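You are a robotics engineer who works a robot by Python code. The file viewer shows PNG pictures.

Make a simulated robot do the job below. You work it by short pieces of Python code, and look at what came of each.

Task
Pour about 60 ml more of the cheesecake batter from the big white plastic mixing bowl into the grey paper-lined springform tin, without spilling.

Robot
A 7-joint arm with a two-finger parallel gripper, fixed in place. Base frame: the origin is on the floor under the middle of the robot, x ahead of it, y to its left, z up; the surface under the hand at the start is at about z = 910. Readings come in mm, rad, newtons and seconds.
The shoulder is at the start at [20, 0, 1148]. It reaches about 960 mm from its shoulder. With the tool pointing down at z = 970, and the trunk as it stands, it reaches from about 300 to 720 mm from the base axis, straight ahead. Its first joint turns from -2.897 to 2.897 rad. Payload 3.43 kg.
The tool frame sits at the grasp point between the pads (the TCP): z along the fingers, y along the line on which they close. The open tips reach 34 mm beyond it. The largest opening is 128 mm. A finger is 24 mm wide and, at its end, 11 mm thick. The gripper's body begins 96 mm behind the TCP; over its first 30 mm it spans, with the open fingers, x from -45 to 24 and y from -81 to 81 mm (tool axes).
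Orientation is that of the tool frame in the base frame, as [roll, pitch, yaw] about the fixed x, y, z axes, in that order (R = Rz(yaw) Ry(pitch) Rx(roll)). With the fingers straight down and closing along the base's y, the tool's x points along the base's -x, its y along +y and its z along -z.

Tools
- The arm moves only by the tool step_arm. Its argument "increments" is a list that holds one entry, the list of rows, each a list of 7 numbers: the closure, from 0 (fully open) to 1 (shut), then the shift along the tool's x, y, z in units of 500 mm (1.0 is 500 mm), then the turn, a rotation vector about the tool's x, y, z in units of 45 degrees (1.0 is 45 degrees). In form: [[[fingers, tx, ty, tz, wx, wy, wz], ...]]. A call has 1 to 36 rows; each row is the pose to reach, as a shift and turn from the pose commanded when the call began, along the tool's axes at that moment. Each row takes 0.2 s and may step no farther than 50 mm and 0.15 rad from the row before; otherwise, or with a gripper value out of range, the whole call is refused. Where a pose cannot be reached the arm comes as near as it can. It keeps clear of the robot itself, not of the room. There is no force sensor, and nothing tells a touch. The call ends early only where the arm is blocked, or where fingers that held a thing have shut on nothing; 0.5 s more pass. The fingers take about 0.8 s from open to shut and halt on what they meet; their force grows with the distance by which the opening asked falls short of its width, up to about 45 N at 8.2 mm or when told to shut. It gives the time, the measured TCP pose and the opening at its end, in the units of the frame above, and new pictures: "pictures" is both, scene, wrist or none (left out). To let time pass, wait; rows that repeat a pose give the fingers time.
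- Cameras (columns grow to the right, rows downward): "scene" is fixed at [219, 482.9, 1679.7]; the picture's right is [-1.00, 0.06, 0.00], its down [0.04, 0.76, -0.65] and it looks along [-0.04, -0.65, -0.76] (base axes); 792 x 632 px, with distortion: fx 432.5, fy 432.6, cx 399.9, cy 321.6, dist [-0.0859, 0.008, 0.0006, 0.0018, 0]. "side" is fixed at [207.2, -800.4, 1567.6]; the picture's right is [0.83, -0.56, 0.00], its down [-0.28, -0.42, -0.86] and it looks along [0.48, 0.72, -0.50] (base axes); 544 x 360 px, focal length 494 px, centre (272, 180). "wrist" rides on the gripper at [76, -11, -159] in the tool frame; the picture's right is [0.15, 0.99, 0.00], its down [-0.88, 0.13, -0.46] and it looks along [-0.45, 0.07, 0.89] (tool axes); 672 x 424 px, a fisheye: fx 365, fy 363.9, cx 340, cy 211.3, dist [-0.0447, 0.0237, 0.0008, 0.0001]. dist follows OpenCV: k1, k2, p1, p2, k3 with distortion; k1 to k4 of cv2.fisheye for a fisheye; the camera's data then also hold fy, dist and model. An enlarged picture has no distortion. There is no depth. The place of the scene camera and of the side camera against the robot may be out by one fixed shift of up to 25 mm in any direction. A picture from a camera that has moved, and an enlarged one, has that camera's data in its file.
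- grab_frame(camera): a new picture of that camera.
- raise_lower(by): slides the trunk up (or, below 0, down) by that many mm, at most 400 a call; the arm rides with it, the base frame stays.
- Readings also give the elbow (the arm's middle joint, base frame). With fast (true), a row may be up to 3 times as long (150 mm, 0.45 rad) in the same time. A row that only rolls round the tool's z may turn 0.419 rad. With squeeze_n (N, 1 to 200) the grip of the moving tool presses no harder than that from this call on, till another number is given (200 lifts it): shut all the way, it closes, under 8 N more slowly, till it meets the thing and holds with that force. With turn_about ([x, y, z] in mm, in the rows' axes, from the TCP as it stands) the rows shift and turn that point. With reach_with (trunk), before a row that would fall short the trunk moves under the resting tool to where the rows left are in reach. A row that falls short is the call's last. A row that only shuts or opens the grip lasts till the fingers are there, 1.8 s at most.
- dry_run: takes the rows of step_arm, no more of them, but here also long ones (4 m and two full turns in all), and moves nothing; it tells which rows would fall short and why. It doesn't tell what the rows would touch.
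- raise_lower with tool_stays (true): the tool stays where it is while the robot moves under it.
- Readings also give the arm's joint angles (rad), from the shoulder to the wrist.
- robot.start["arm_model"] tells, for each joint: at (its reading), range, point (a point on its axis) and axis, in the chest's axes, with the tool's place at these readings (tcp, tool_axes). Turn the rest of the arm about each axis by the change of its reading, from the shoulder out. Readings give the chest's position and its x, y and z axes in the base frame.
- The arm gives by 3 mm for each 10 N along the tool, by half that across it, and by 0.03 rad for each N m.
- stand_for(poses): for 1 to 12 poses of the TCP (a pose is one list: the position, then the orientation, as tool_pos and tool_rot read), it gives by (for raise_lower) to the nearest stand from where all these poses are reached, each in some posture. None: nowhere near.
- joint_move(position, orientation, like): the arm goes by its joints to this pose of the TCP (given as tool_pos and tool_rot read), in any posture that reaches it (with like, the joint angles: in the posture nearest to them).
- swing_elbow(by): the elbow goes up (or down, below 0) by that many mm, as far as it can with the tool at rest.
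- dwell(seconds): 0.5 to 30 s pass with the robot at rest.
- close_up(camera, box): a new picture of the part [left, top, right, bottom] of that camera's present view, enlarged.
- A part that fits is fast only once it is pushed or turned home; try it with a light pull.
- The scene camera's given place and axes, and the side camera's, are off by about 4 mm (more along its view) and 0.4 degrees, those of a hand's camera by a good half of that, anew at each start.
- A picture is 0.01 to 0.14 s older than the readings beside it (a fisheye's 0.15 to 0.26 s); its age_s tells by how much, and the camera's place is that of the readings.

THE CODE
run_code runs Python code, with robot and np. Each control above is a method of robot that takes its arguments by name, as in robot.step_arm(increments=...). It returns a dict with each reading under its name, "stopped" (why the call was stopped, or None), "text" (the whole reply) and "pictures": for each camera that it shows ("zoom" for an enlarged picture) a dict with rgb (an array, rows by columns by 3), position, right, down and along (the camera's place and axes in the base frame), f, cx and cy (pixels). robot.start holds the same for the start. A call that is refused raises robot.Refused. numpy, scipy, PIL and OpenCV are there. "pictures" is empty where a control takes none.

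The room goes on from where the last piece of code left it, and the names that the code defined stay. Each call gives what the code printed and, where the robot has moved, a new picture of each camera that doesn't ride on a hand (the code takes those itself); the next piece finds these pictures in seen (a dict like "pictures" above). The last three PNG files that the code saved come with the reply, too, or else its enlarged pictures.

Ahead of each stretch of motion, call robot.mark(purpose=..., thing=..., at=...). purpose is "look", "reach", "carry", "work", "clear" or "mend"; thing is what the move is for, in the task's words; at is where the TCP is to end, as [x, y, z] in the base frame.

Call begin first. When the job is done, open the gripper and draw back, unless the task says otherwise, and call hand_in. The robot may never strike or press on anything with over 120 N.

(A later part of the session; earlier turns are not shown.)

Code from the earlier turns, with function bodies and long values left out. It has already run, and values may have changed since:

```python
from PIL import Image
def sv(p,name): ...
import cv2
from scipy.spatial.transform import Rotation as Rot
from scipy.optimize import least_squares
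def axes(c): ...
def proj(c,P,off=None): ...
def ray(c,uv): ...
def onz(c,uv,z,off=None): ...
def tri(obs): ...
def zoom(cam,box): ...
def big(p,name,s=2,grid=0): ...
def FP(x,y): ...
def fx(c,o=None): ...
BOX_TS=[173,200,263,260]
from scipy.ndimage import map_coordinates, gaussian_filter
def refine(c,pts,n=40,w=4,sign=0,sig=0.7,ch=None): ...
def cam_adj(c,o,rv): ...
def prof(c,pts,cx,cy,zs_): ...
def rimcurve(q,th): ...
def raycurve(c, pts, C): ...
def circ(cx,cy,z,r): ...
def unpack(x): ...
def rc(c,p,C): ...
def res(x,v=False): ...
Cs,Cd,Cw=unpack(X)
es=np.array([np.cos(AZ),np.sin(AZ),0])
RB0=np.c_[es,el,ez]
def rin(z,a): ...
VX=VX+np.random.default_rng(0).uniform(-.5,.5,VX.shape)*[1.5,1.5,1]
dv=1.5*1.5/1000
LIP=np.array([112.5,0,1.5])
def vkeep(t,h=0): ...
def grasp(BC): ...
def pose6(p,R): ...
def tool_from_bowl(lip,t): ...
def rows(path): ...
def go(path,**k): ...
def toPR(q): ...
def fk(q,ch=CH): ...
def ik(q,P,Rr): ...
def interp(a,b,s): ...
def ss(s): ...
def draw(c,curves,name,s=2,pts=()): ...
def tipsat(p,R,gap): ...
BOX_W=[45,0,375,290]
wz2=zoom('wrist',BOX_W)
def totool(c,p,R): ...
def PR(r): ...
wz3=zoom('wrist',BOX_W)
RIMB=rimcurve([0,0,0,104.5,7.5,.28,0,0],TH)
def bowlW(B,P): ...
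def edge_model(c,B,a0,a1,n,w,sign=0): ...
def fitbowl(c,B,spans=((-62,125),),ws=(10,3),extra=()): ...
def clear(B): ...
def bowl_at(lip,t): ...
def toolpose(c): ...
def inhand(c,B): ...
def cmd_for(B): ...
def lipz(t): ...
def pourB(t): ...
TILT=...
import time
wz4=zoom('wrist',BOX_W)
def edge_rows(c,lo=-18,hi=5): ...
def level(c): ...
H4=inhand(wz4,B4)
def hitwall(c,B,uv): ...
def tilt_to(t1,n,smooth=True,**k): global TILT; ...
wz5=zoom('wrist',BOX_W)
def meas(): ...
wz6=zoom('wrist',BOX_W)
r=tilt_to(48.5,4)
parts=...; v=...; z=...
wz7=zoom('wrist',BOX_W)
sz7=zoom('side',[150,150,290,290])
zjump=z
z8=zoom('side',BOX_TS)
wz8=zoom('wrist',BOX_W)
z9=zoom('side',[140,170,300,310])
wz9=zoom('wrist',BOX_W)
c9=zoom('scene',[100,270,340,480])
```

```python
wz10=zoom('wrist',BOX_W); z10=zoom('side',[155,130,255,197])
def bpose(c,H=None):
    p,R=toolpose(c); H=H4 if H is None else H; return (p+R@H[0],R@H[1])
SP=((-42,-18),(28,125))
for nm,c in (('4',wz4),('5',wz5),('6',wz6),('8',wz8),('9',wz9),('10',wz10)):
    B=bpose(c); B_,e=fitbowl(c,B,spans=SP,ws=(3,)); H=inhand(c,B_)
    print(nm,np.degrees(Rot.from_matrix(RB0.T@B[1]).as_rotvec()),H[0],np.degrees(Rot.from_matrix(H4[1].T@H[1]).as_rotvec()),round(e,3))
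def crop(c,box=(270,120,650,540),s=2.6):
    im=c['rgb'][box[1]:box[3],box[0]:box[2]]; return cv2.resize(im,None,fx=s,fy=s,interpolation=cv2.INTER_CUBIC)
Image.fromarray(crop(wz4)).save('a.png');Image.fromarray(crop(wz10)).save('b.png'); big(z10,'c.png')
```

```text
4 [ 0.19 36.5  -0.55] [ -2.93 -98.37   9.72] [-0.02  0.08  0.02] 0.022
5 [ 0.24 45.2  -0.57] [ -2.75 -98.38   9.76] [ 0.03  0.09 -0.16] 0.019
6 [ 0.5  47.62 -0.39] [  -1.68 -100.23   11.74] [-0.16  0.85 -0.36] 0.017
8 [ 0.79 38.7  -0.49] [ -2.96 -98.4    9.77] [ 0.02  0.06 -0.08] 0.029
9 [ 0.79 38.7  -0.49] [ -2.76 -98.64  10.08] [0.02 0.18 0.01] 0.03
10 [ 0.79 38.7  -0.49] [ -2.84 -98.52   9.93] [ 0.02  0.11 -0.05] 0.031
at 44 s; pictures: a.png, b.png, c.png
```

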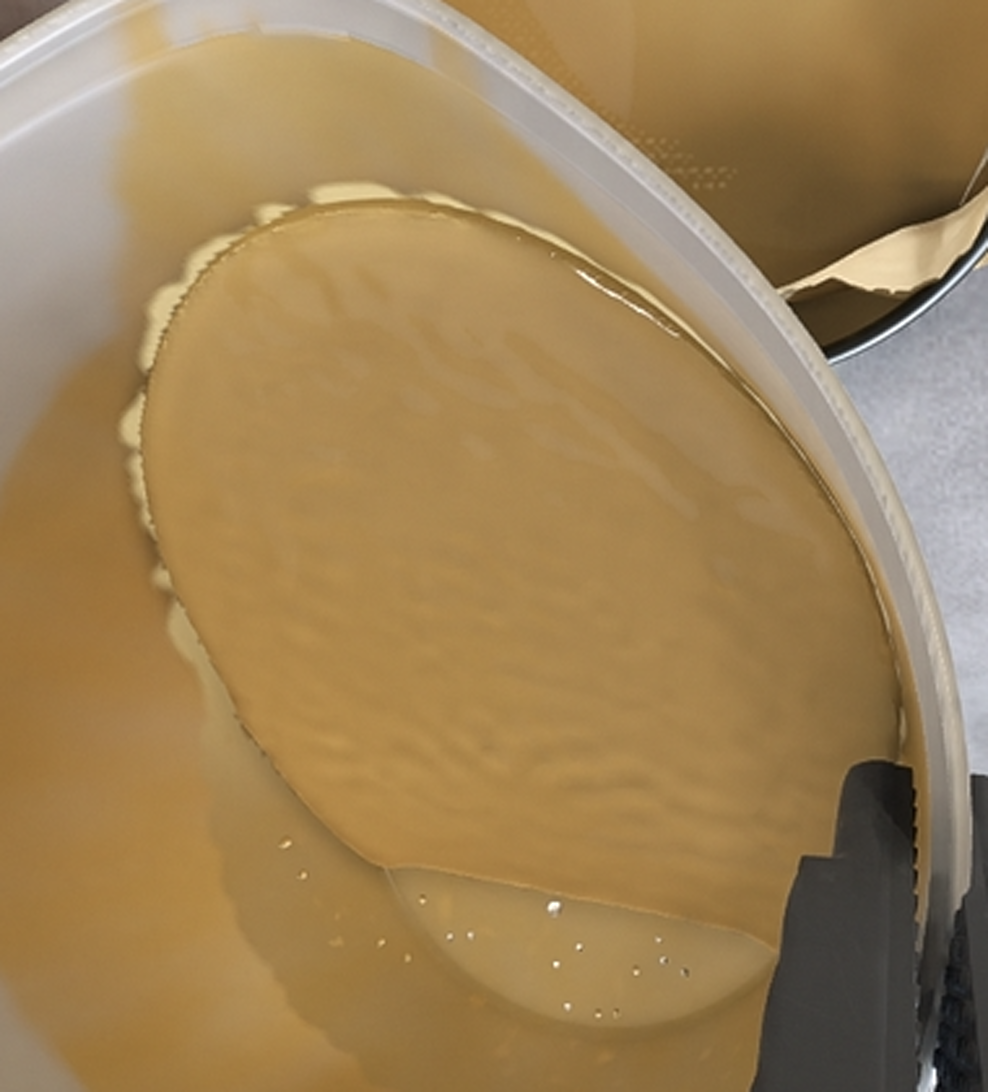

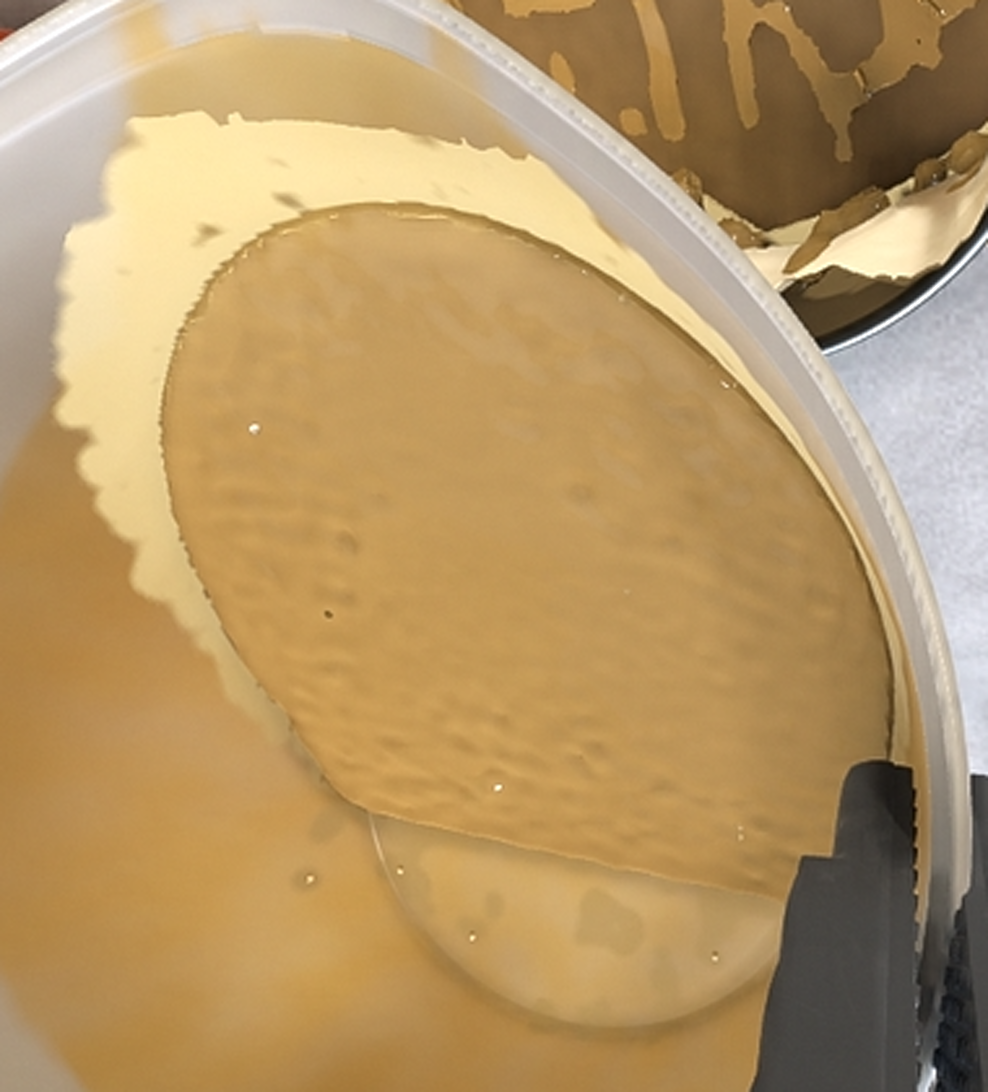

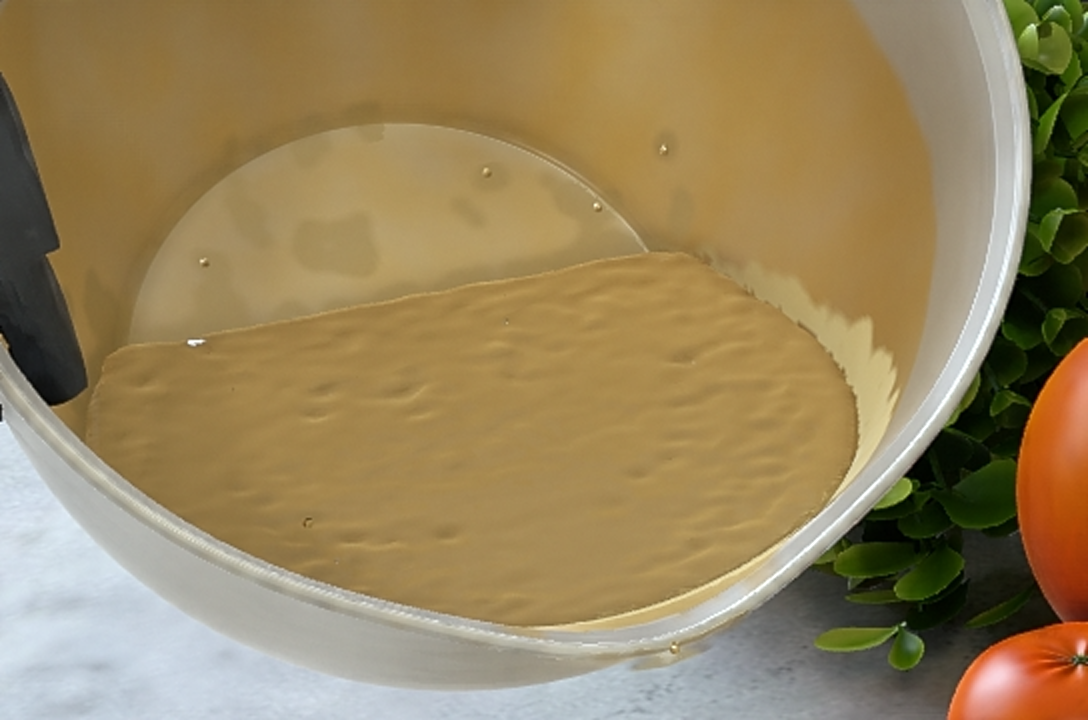

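```python
def unc(p): return (np.array(p,float)+.5)/2.6-.5+[270,120]
B10=bpose(wz10)
for a_,b_ in (((400,870),(597,207)),((472,937),(487,172)),((715,957),(205,262)),((310,879),(664,149))):
    P,e=tri([(wz10,unc(a_)),(Cd(z10),np.array(b_)/2)]); Pb=B10[1].T@(P-B10[0]); print(Pb,np.hypot(*Pb[:2]),e[0])
def onbz(c,B,uv,z):
    d=ray(c,uv)@B[1]; o=B[1].T@(np.array(c['position'])-B[0]); return o+d*((z-o[2])/d[:,2])[:,None]
bw=unc([(372,820),(385,875),(420,935),(480,988),(550,1018),(620,1026),(690,1014),(750,985)]); bs=np.array([(130,335),(150,265),(200,197),(280,145),(380,124),(470,132),(550,161),(610,205),(645,248)])/2
for z in (-118,-121,-124):
    f_=lambda P:least_squares(lambda q:np.hypot(P[:,0]-q[0],P[:,1]-q[1])-q[2],[0,0,55]).x
    print(z,f_(onbz(wz10,B10,bw,z)),f_(onbz(Cd(z10),B10,bs,z)))
o4w=unc([(375,860),(300,795),(240,720),(190,625),(155,530),(143,440),(155,355),(195,280),(255,228),(330,203),(420,200),(500,222),(580,260),(680,333),(760,405),(830,495),(880,600),(898,700)])
o4b=unc([(400,868),(480,876),(560,894),(650,911),(730,928)])
o10w=unc([(350,800),(310,755),(265,690),(215,610),(180,530),(162,440),(172,360),(205,290),(260,237),(330,208),(410,202),(500,224),(580,262),(680,338),(760,412),(830,505),(875,605),(892,700)])
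o10b=unc([(385,814),(480,834),(560,852),(650,872),(760,893)])
for c,ow,ob in ((wz4,o4w,o4b),(wz10,o10w,o10b)):
    B=bpose(c); P=bowlW(B,np.r_[hitwall(c,B,ow),onbz(c,B,ob,-122)])-bowlW(B,LIP); print(P[:,2].round(1))
    co=np.linalg.lstsq(np.c_[np.ones(len(P)),P[:,:2]],P[:,2],rcond=None)[0]; Q=bowlW(B,VX)-bowlW(B,LIP)
    print(co*[1,57.3,57.3],(Q[:,2]<co[0]+Q[:,:2]@co[1:]).sum()*dv)
Image.fromarray(crop(wz6,(280,30,520,220),4)).save('a.png')
wz11=zoom('wrist',BOX_W); big(wz11,'b.png',1.5)
```

```text
[ -28.59   45.83 -116.08] 54.01820359762581 0.5287020580613743
[ -41.68   25.15 -116.1 ] 48.677330652412806 0.607430002500047
[ -32.46  -39.13 -110.98] 50.83897725485622 0.18622419689954672
[ -32.01   59.79 -101.29] 67.81707618121034 0.6364237936809881
-118 [ 2.21 -1.21 60.76] [-1.05 -2.3  59.04]
-121 [ 1.88  0.11 61.41] [-2.28 -1.63 59.22]
-124 [ 1.54  1.42 62.06] [-3.52 -0.96 59.39]
[-13.7 -12.6 -13.  -14.8 -15.3 -15.5 -15.8 -16.1 -16.3 -16.7 -16.7 -17.4 -18.6 -21.5 -19.1 -15.  -13.7 -15.2 -15.1 -16.4 -16.1 -16.3 -16.2]
[-17.5    0.81   0.64] 475.55325
[-13.3 -13.5 -14.4 -14.5 -14.5 -14.6 -15.1 -15.5 -15.7 -15.8 -15.9 -16.7 -18.  -22.4 -21.4 -18.6 -16.5 -14.9 -15.4 -15.5 -15.4 -15.3 -15.7]
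[-17.8    1.47   0.59] 388.467
at 47 s; pictures: a.png, b.png
```

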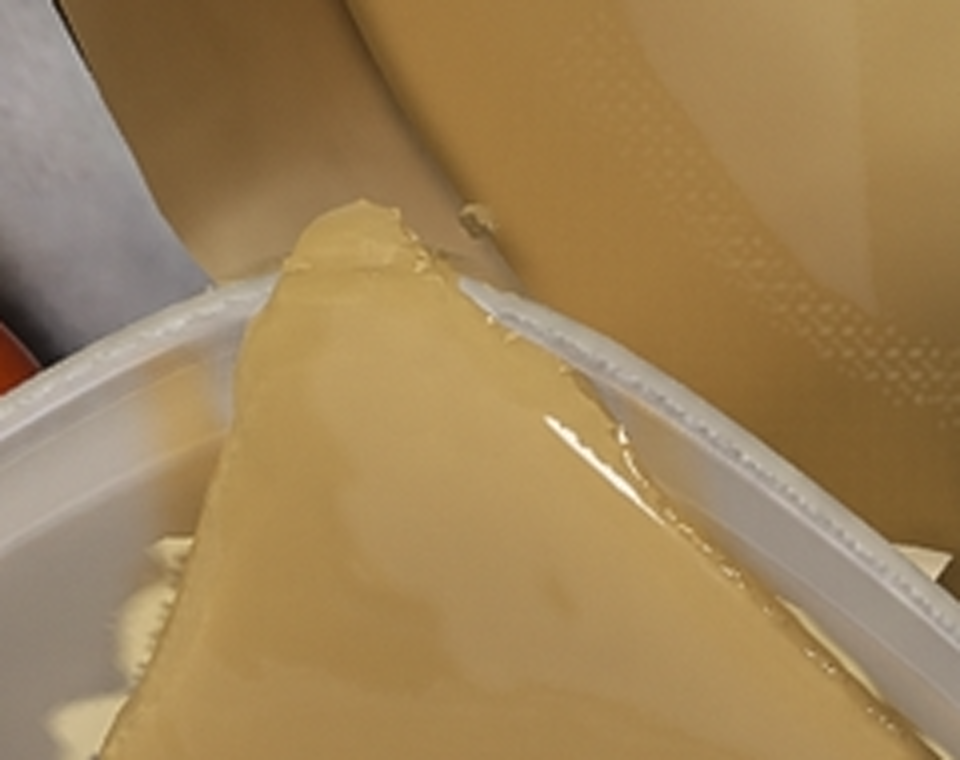

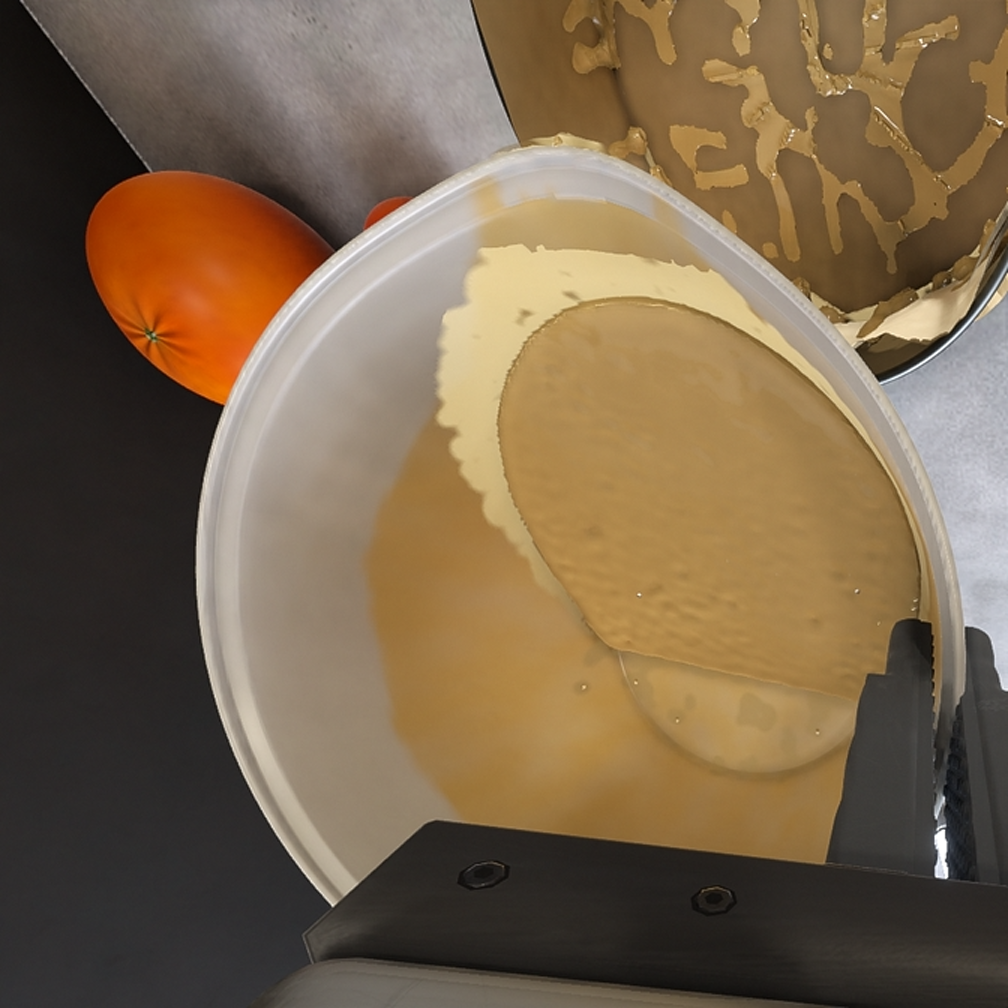

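```python
AZS=np.radians(np.arange(36,90,3.)); YS=np.arange(-28,32,4.); ZB=-121.
VXs=VX[::5]
def gauge(c,guess=None,name=None,win=7):
    B=bpose(c); lip=bowlW(B,LIP); up=B[1][2]
    im=c['rgb'].astype(np.float32); feat=cv2.GaussianBlur((im[:,:,2]+im[:,:,1])/(im[:,:,0]+1),(0,0),1.0)
    hs=np.sort((VXs-LIP)@up); h0=hs[int((guess or 400)/dv/5)]
    hh=h0+np.arange(-win,win,.1); pts=[]
    for a in AZS:
        z=np.linspace(-121,-8,120); r_=rin(z,a); M=np.c_[r_*np.cos(a),r_*np.sin(a),z]; h=(M-LIP)@up
        pts.append(np.c_[[np.interp(hh,h,M[:,k]) for k in range(3)]].T)
    for y in YS:
        x=(hh+LIP@up-y*up[1]-ZB*up[2])/up[0]; pts.append(np.c_[x,np.full(len(x),y),np.full(len(x),ZB)])
    out=[]
    for M in pts:
        uv=proj(c,bowlW(B,M)); v=map_coordinates(feat,[uv[:,1],uv[:,0]],order=1); d=np.gradient(gaussian_filter(v,3)); out.append(M[np.argmax(d)])
    out=np.array(out); Q=(out-LIP)@B[1].T; s=Q@es; h=Q[:,2]; nW=len(AZS)
    co=least_squares(lambda k:np.r_[k[0]+k[1]*(s+100)-h],[h0,0],loss='cauchy',f_scale=.4).x
    W=(VXs-LIP)@B[1].T; V=(W[:,2]<co[0]+co[1]*(W@es+100)).sum()*dv*5
    Vw=np.searchsorted(hs,np.median(h[:nW]))*dv*5; Vb=np.searchsorted(hs,np.median(h[nW:]))*dv*5
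    if name: draw(c,[(bowlW(B,out),(255,0,0))],name,1.5)
    return dict(V=round(V,1),Vw=round(Vw,1),Vb=round(Vb,1),h=round(co[0],2),sl=round(co[1]*57.3,2),tilt=round(np.degrees(np.arccos(up[2])),2))
def show(d): return ' '.join(f'{k}={float(v)}' for k,v in d.items())
t_=time.time()
for nm,c,g_ in (('4',wz4,490),('5',wz5,490),('6',wz6,490),('8',wz8,420),('9',wz9,420),('10',wz10,420),('11',wz11,420)):
    print(nm,show(gauge(c,g_,{'4':'a.png','6':'b.png','11':'c.png'}.get(nm))))
print(time.time()-t_)
```

```text
4 V=485.7 Vw=490.0 Vb=478.6 h=-15.39 sl=0.28 tilt=36.5
5 V=492.8 Vw=530.2 Vb=469.3 h=1.3 sl=0.85 tilt=45.2
6 V=512.5 Vw=521.1 Vb=485.7 h=6.33 sl=0.92 tilt=47.62
8 V=415.5 Vw=420.8 Vb=408.3 h=-14.67 sl=0.26 tilt=38.7
9 V=417.5 Vw=420.9 Vb=412.2 h=-14.59 sl=0.12 tilt=38.7
10 V=418.1 Vw=421.8 Vb=412.2 h=-14.55 sl=0.19 tilt=38.7
11 V=417.4 Vw=421.8 Vb=410.2 h=-14.57 sl=0.23 tilt=38.7
1.468451738357544
at 47 s; pictures: a.png, b.png, c.png
```

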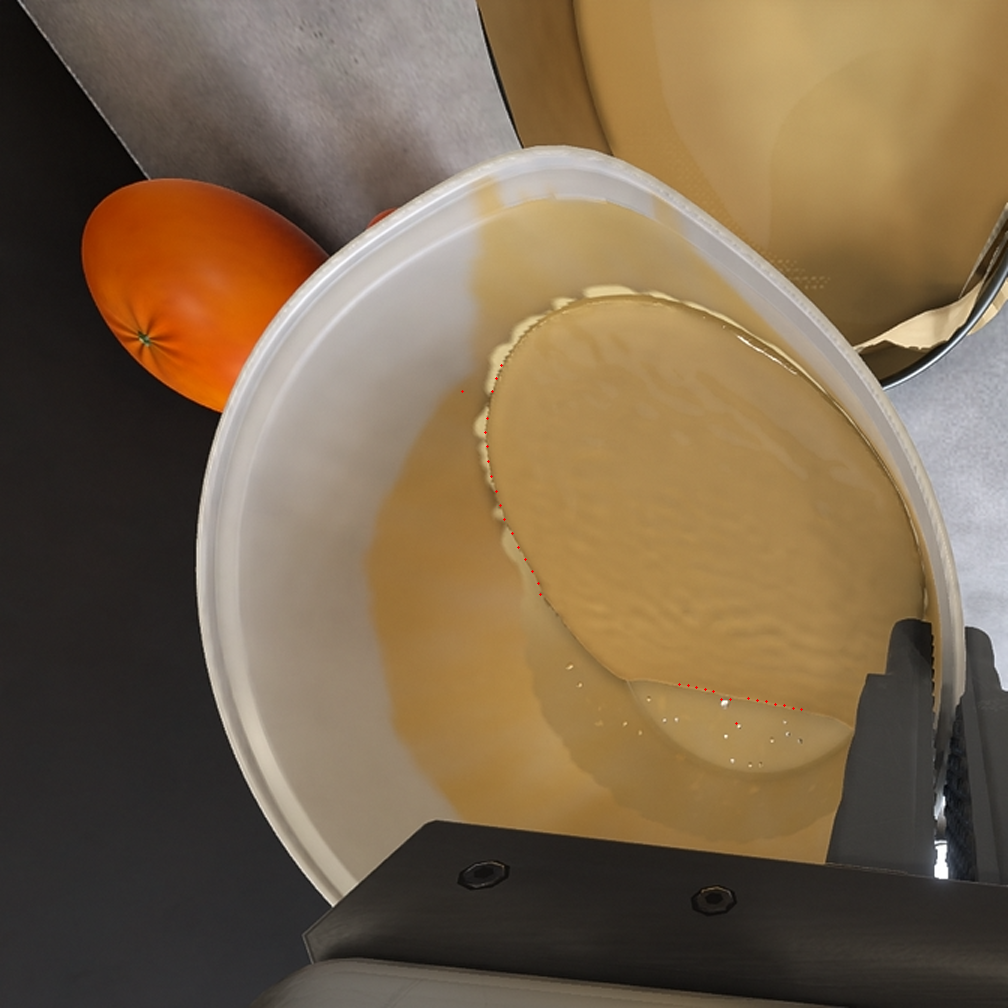

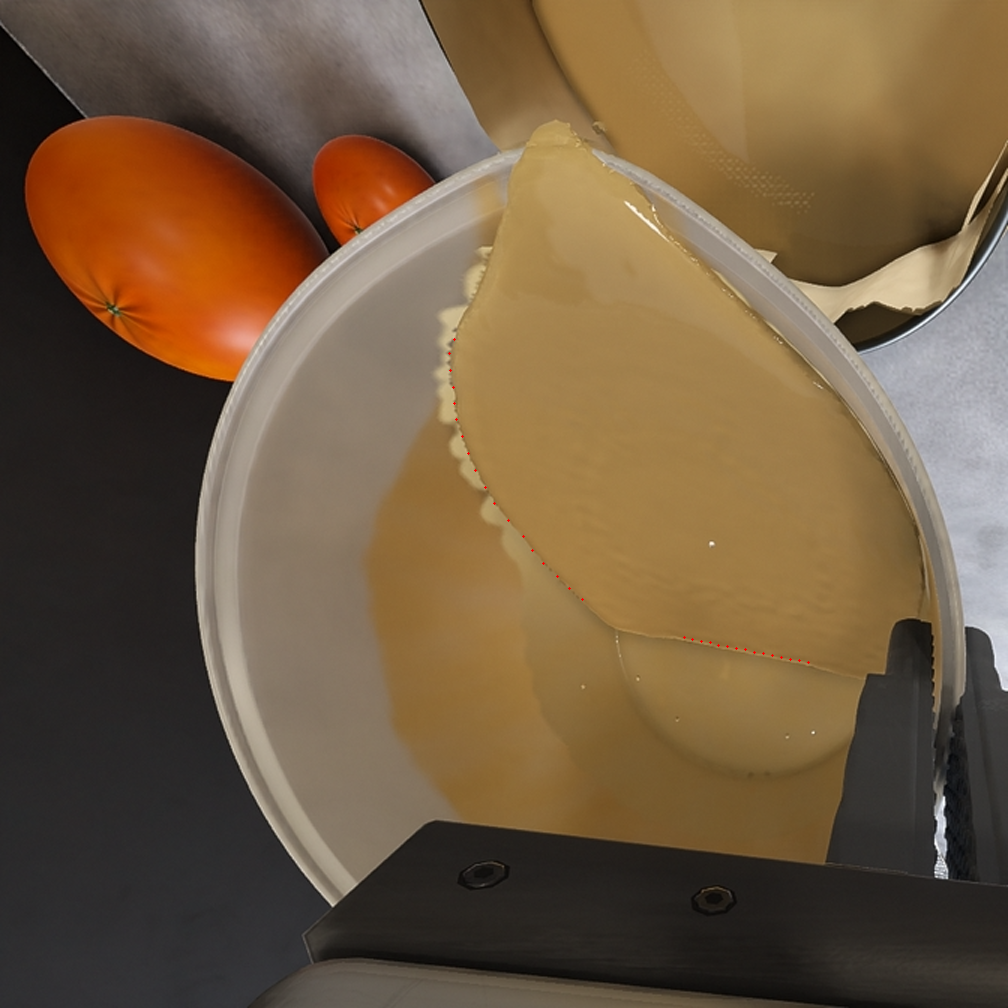

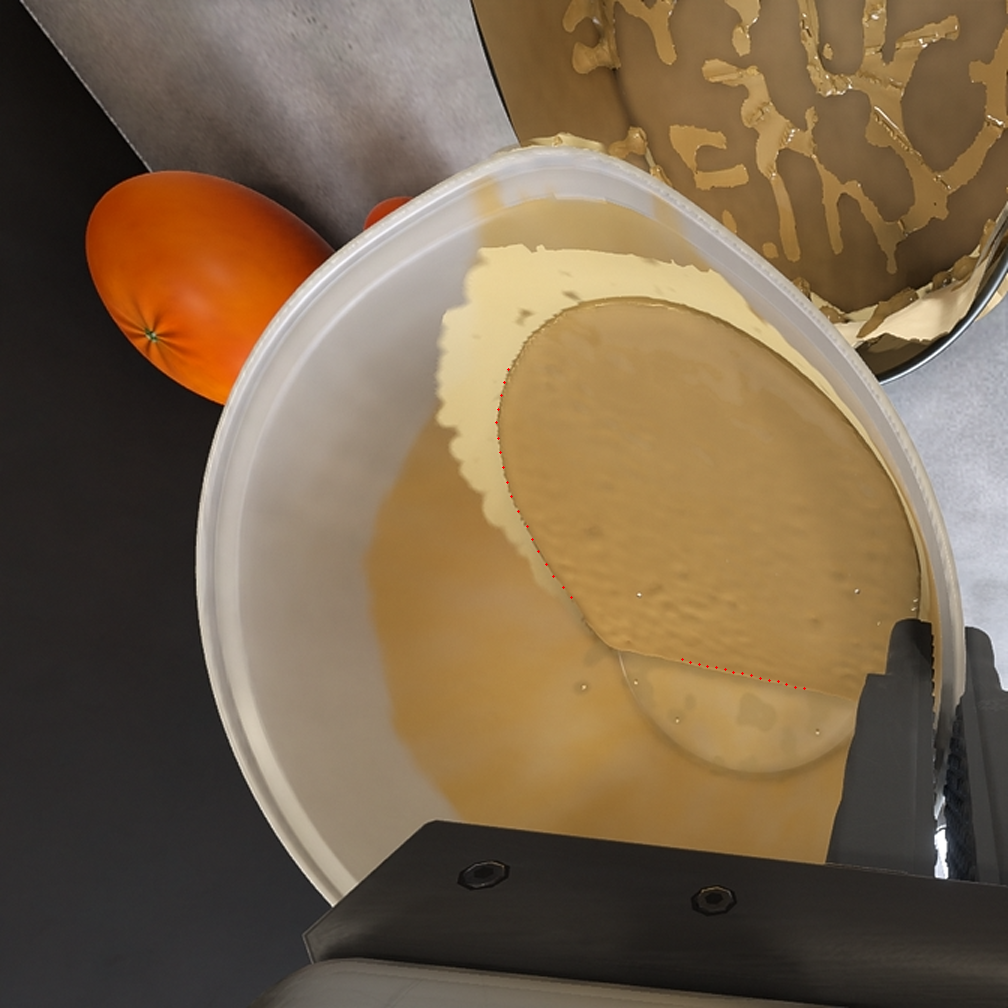

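```python
ct=totool(wz4,*toolpose(wz4))
def rimE(c):
    cc=dict(ct); cc['rgb']=c['rgb']
    E=np.concatenate([edge_model(cc,H4,a,b,int(abs(b-a)*2),7,-1) for a,b in ((-40,-18),(30,125))]); return cc,E
piv=np.array([0,0,0.])
def sag(c):
    cc,E=rimE(c)
    def f(x):
        Rm=Rot.from_rotvec(x/57.3).as_matrix(); return rc(cc,E,bowlW((Rm@H4[0],Rm@H4[1]),RIMB))-1.8
    r=least_squares(f,np.zeros(3),loss='cauchy',f_scale=.1); return r.x,np.median(np.abs(r.fun))
for nm,c in (('table',wz2),('lift',wz3),('36.5',wz4),('45',wz5),('47.6',wz6),('7',wz7),('8',wz8),('9',wz9),('10',wz10),('11',wz11)):
    x,e=sag(c); p,R=toolpose(c); B=bpose(c); W=bowlW(B,VXs); i=np.argsort(W[:,2])[:int(490/dv/5)]
    tq=np.cross(W[i].mean(0)-p,[0,0,-.49*1.05*9.81])+np.cross(bowlW(B,np.array([0,0,-68.]))-p,[0,0,-2.])
    print(nm,x.round(3).tolist(),round(e,3),(R.T@tq/1000).round(3).tolist())
print(show(gauge(wz7,180,'a.png',win=9)))
```

```text
table [0.185, -0.066, 0.522] 0.036 [-0.666, 0.006, -0.179]
lift [0.005, -0.02, -0.328] 0.024 [-0.66, 0.007, -0.177]
36.5 [0.002, 0.004, -0.011] 0.024 [-0.638, 0.228, 0.209]
45 [0.014, 0.025, 0.094] 0.027 [-0.592, 0.269, 0.296]
47.6 [0.017, 0.029, 0.138] 0.028 [-0.577, 0.277, 0.32]
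7 [0.042, 0.015, -0.039] 0.027 [-0.631, 0.24, 0.23]
8 [0.023, 0.025, -0.011] 0.028 [-0.629, 0.239, 0.23]
9 [0.018, 0.028, 0.006] 0.029 [-0.629, 0.239, 0.23]
10 [0.018, 0.033, 0.005] 0.028 [-0.629, 0.239, 0.23]
11 [0.017, 0.035, 0.005] 0.027 [-0.629, 0.239, 0.23]
V=129.9 Vw=132.5 Vb=119.7 h=-33.76 sl=1.37 tilt=38.79
at 47 s; pictures: a.png
```

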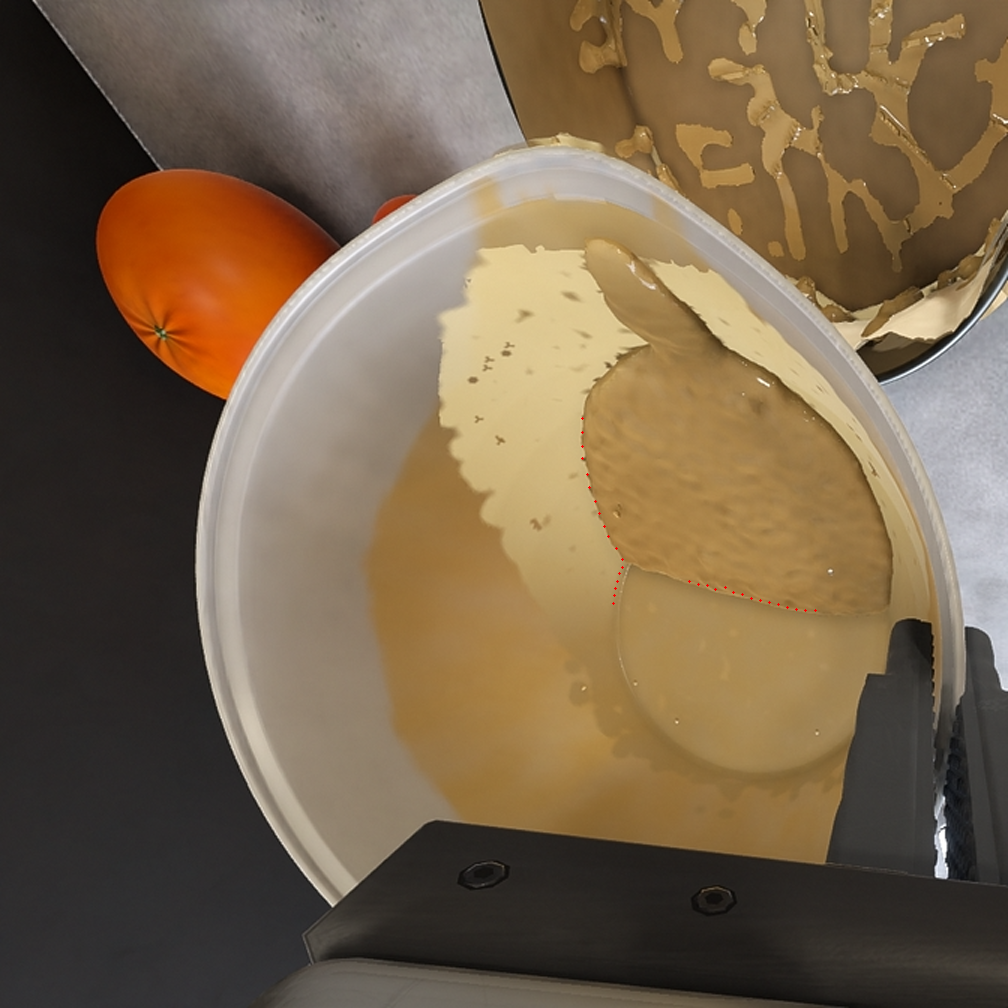

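```python
FR=[]; BOX_P=[160,165,280,275]
def look(g):
    w=zoom('wrist',BOX_W); d=gauge(w,g); s=zoom('side',BOX_P); FR.append((w,s,d,TILT)); return d
def montage(fr,k,name,nc=3,sc=.6):
    ims=[cv2.resize(f[k]['rgb'],None,fx=sc,fy=sc,interpolation=cv2.INTER_AREA) for f in fr]
    while len(ims)%nc: ims.append(ims[0]*0)
    Image.fromarray(np.vstack([np.hstack(ims[i:i+nc]) for i in range(0,len(ims),nc)])).save(name)
robot.mark(purpose='work',thing='cheesecake batter from the mixing bowl into the springform tin',at=cmd_for(pourB(51))[0].round(1).tolist())
r=tilt_to(50.5,14); print(r['t'],r['tool_pos'],r['tool_rot'])
g_=430
for i in range(6):
    d=look(g_); print(show(d))
    if i>0 and (d['V']<385 or d['V']>510):
        r=tilt_to(38,4); print('back',r['t']); print(show(look(400))); break
    time.sleep(.15)
montage(FR,0,'a.png'); montage(FR,1,'b.png',3,.8)
```

```text
50.3 [480.2, 46.4, 1126.8] [-2.945, 0.627, -1.774]
V=422.2 Vw=434.4 Vb=416.2 h=8.0 sl=0.07 tilt=51.22
V=439.9 Vw=446.2 Vb=428.1 h=8.92 sl=0.45 tilt=51.29
V=439.9 Vw=443.3 Vb=416.0 h=8.9 sl=0.73 tilt=51.29
V=436.0 Vw=442.1 Vb=420.0 h=8.73 sl=0.53 tilt=51.29
V=435.8 Vw=442.2 Vb=417.9 h=8.72 sl=0.55 tilt=51.29
V=438.8 Vw=442.1 Vb=420.1 h=8.85 sl=0.68 tilt=51.29
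at 52 s; pictures: scene, side, a.png, b.png
```

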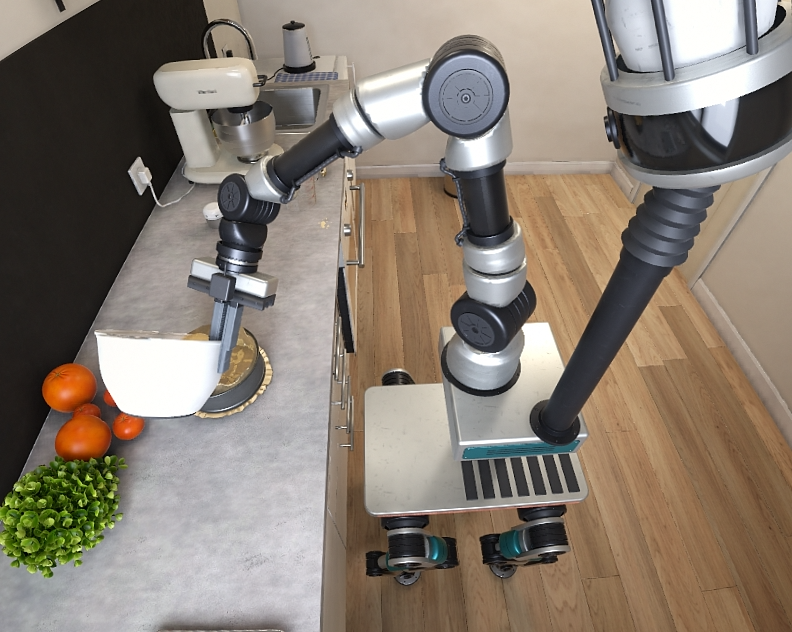

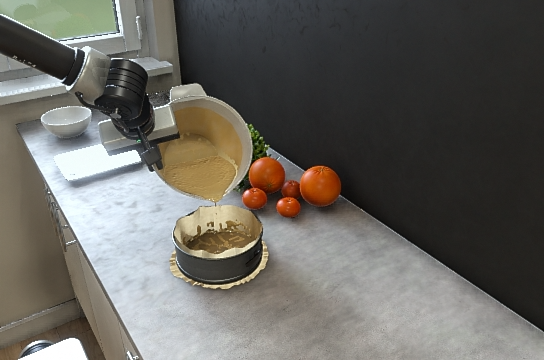

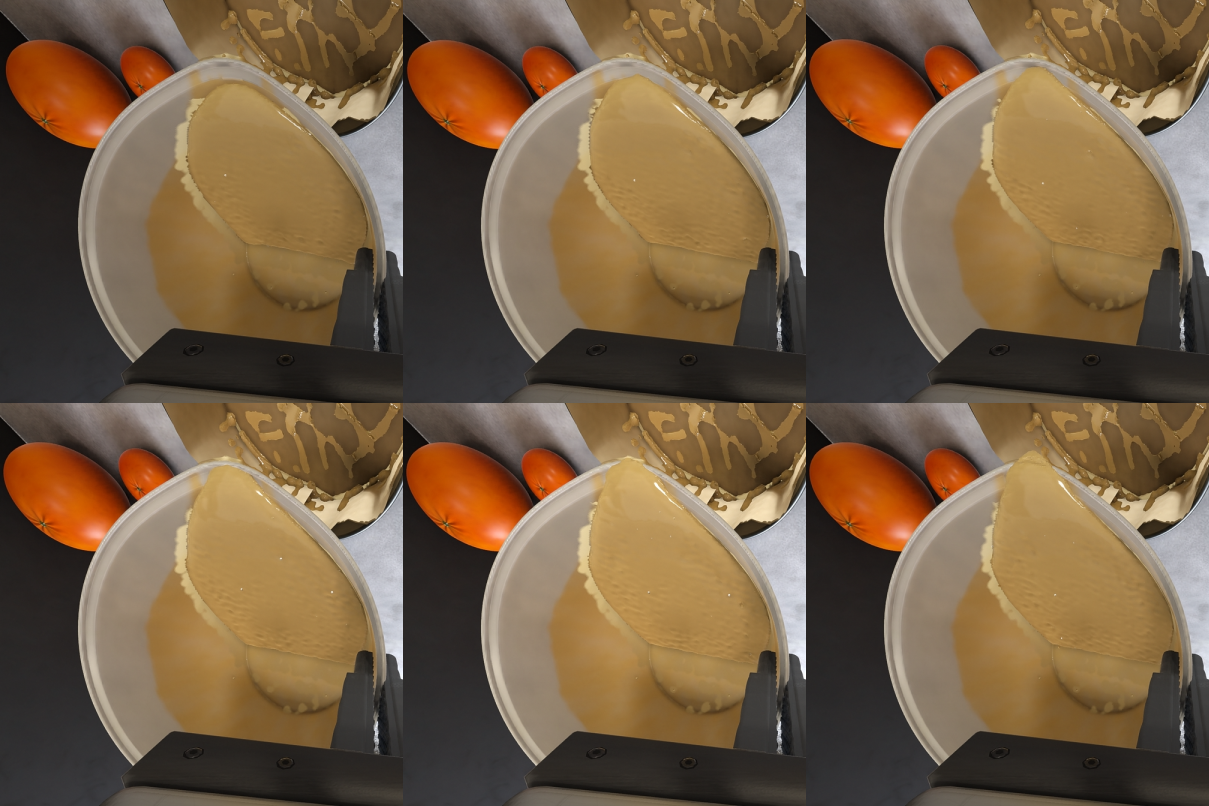

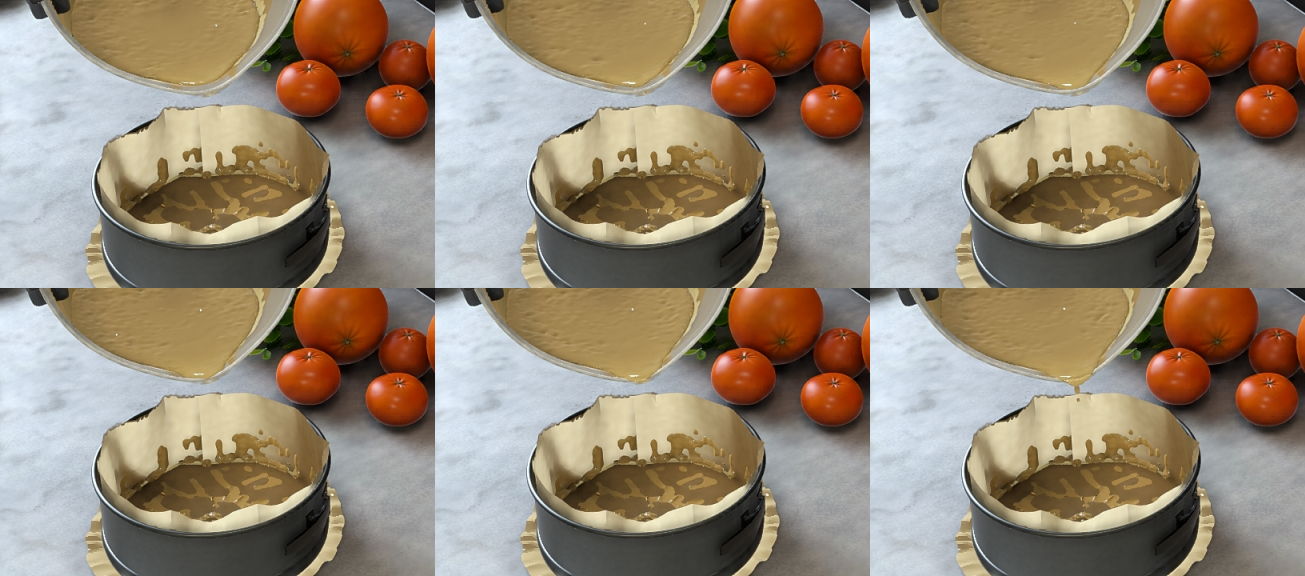

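```python
n0=len(FR); g_=430
for i in range(6):
    d=look(g_); print(show(d))
    if (d['V']<392 or d['V']>480):
        r=tilt_to(38,4); print('back',r['t']); print(show(look(400))); break
    time.sleep(.15)
montage(FR[n0:],0,'a.png'); montage(FR[n0:],1,'b.png',3,.8)
```

```text
V=434.5 Vw=439.3 Vb=410.2 h=8.59 sl=0.92 tilt=51.29
V=433.6 Vw=438.5 Vb=412.1 h=8.57 sl=0.79 tilt=51.29
V=431.8 Vw=436.4 Vb=412.1 h=8.49 sl=0.71 tilt=51.29
V=433.3 Vw=437.4 Vb=412.1 h=8.57 sl=0.71 tilt=51.29
V=430.8 Vw=436.4 Vb=408.4 h=8.44 sl=0.79 tilt=51.29
V=430.8 Vw=436.4 Vb=410.2 h=8.43 sl=0.79 tilt=51.29
at 57 s; pictures: a.png, b.png
```

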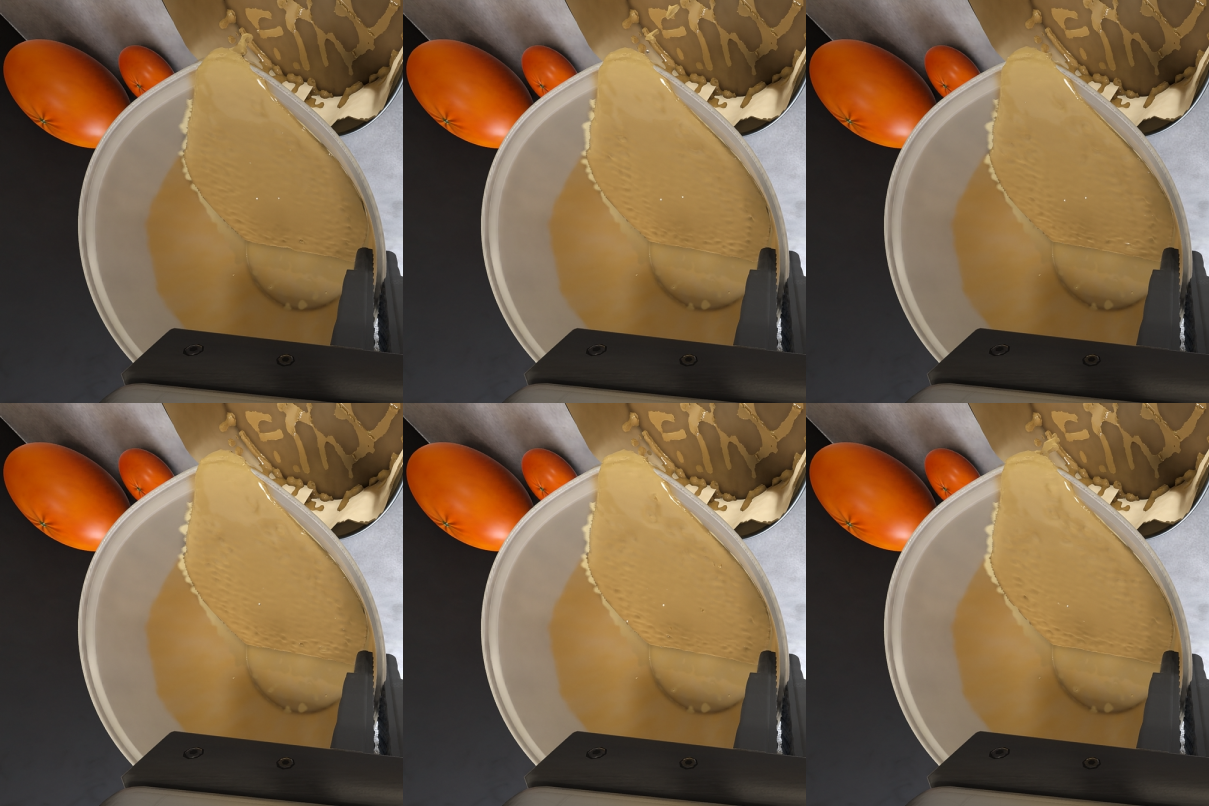

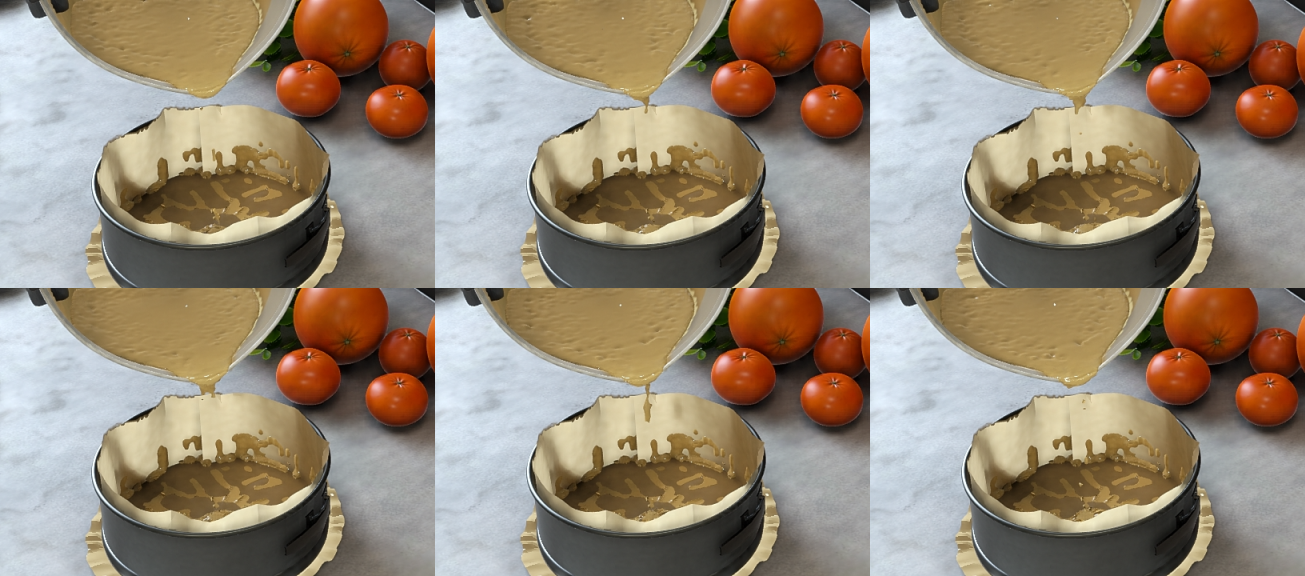

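```python
n0=len(FR); d=look(428); print('pre',show(d)); g_=d['V']
r=tilt_to(53,5); print(r['t']); hist=[]; back=False
for i in range(30):
    d=look(g_); m_=np.median([d['V'],d['Vw']-5,d['Vb']+21]); hist.append(m_); g_=float(np.clip(m_,370,450)); print(i,round(m_,1),show(d))
    if i>=2 and (np.mean(hist[-2:])<393 or m_>480):
        r=tilt_to(38,7); back=True; print('back',r['t']); break
    time.sleep(.1)
if back:
    for i in range(4):
        print(show(look(370))); time.sleep(.5)
fr=FR[n0:]; idx=np.unique(np.linspace(0,len(fr)-1,9).round().astype(int)); print(idx)
montage([fr[i] for i in idx],0,'a.png'); montage([fr[i] for i in idx],1,'b.png',3,.8)
```

```text
pre V=431.7 Vw=436.4 Vb=402.5 h=8.46 sl=0.9 tilt=51.29
60.7
0 421.3 V=421.3 Vw=424.2 Vb=404.7 h=11.8 sl=0.65 tilt=53.7
1 424.3 V=424.3 Vw=425.9 Vb=407.5 h=11.95 sl=0.64 tilt=53.7
2 415.4 V=415.4 Vw=420.4 Vb=398.8 h=11.5 sl=0.52 tilt=53.7
3 414.4 V=414.4 Vw=416.4 Vb=403.8 h=11.48 sl=0.38 tilt=53.69
4 337.9 V=319.3 Vw=342.9 Vb=326.1 h=6.59 sl=-0.14 tilt=53.75
back 63.9
V=370.3 Vw=344.8 Vb=466.1 h=-15.91 sl=1.44 tilt=39.23
V=356.7 Vw=349.6 Vb=444.1 h=-17.08 sl=-0.7 tilt=39.22
V=330.2 Vw=337.0 Vb=431.0 h=-19.27 sl=-1.0 tilt=38.93
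V=357.1 Vw=367.1 Vb=347.0 h=-17.42 sl=0.42 tilt=38.93
[0 1 2 3 4 6 7 8 9]
at 66 s; pictures: scene, side, a.png, b.png
```

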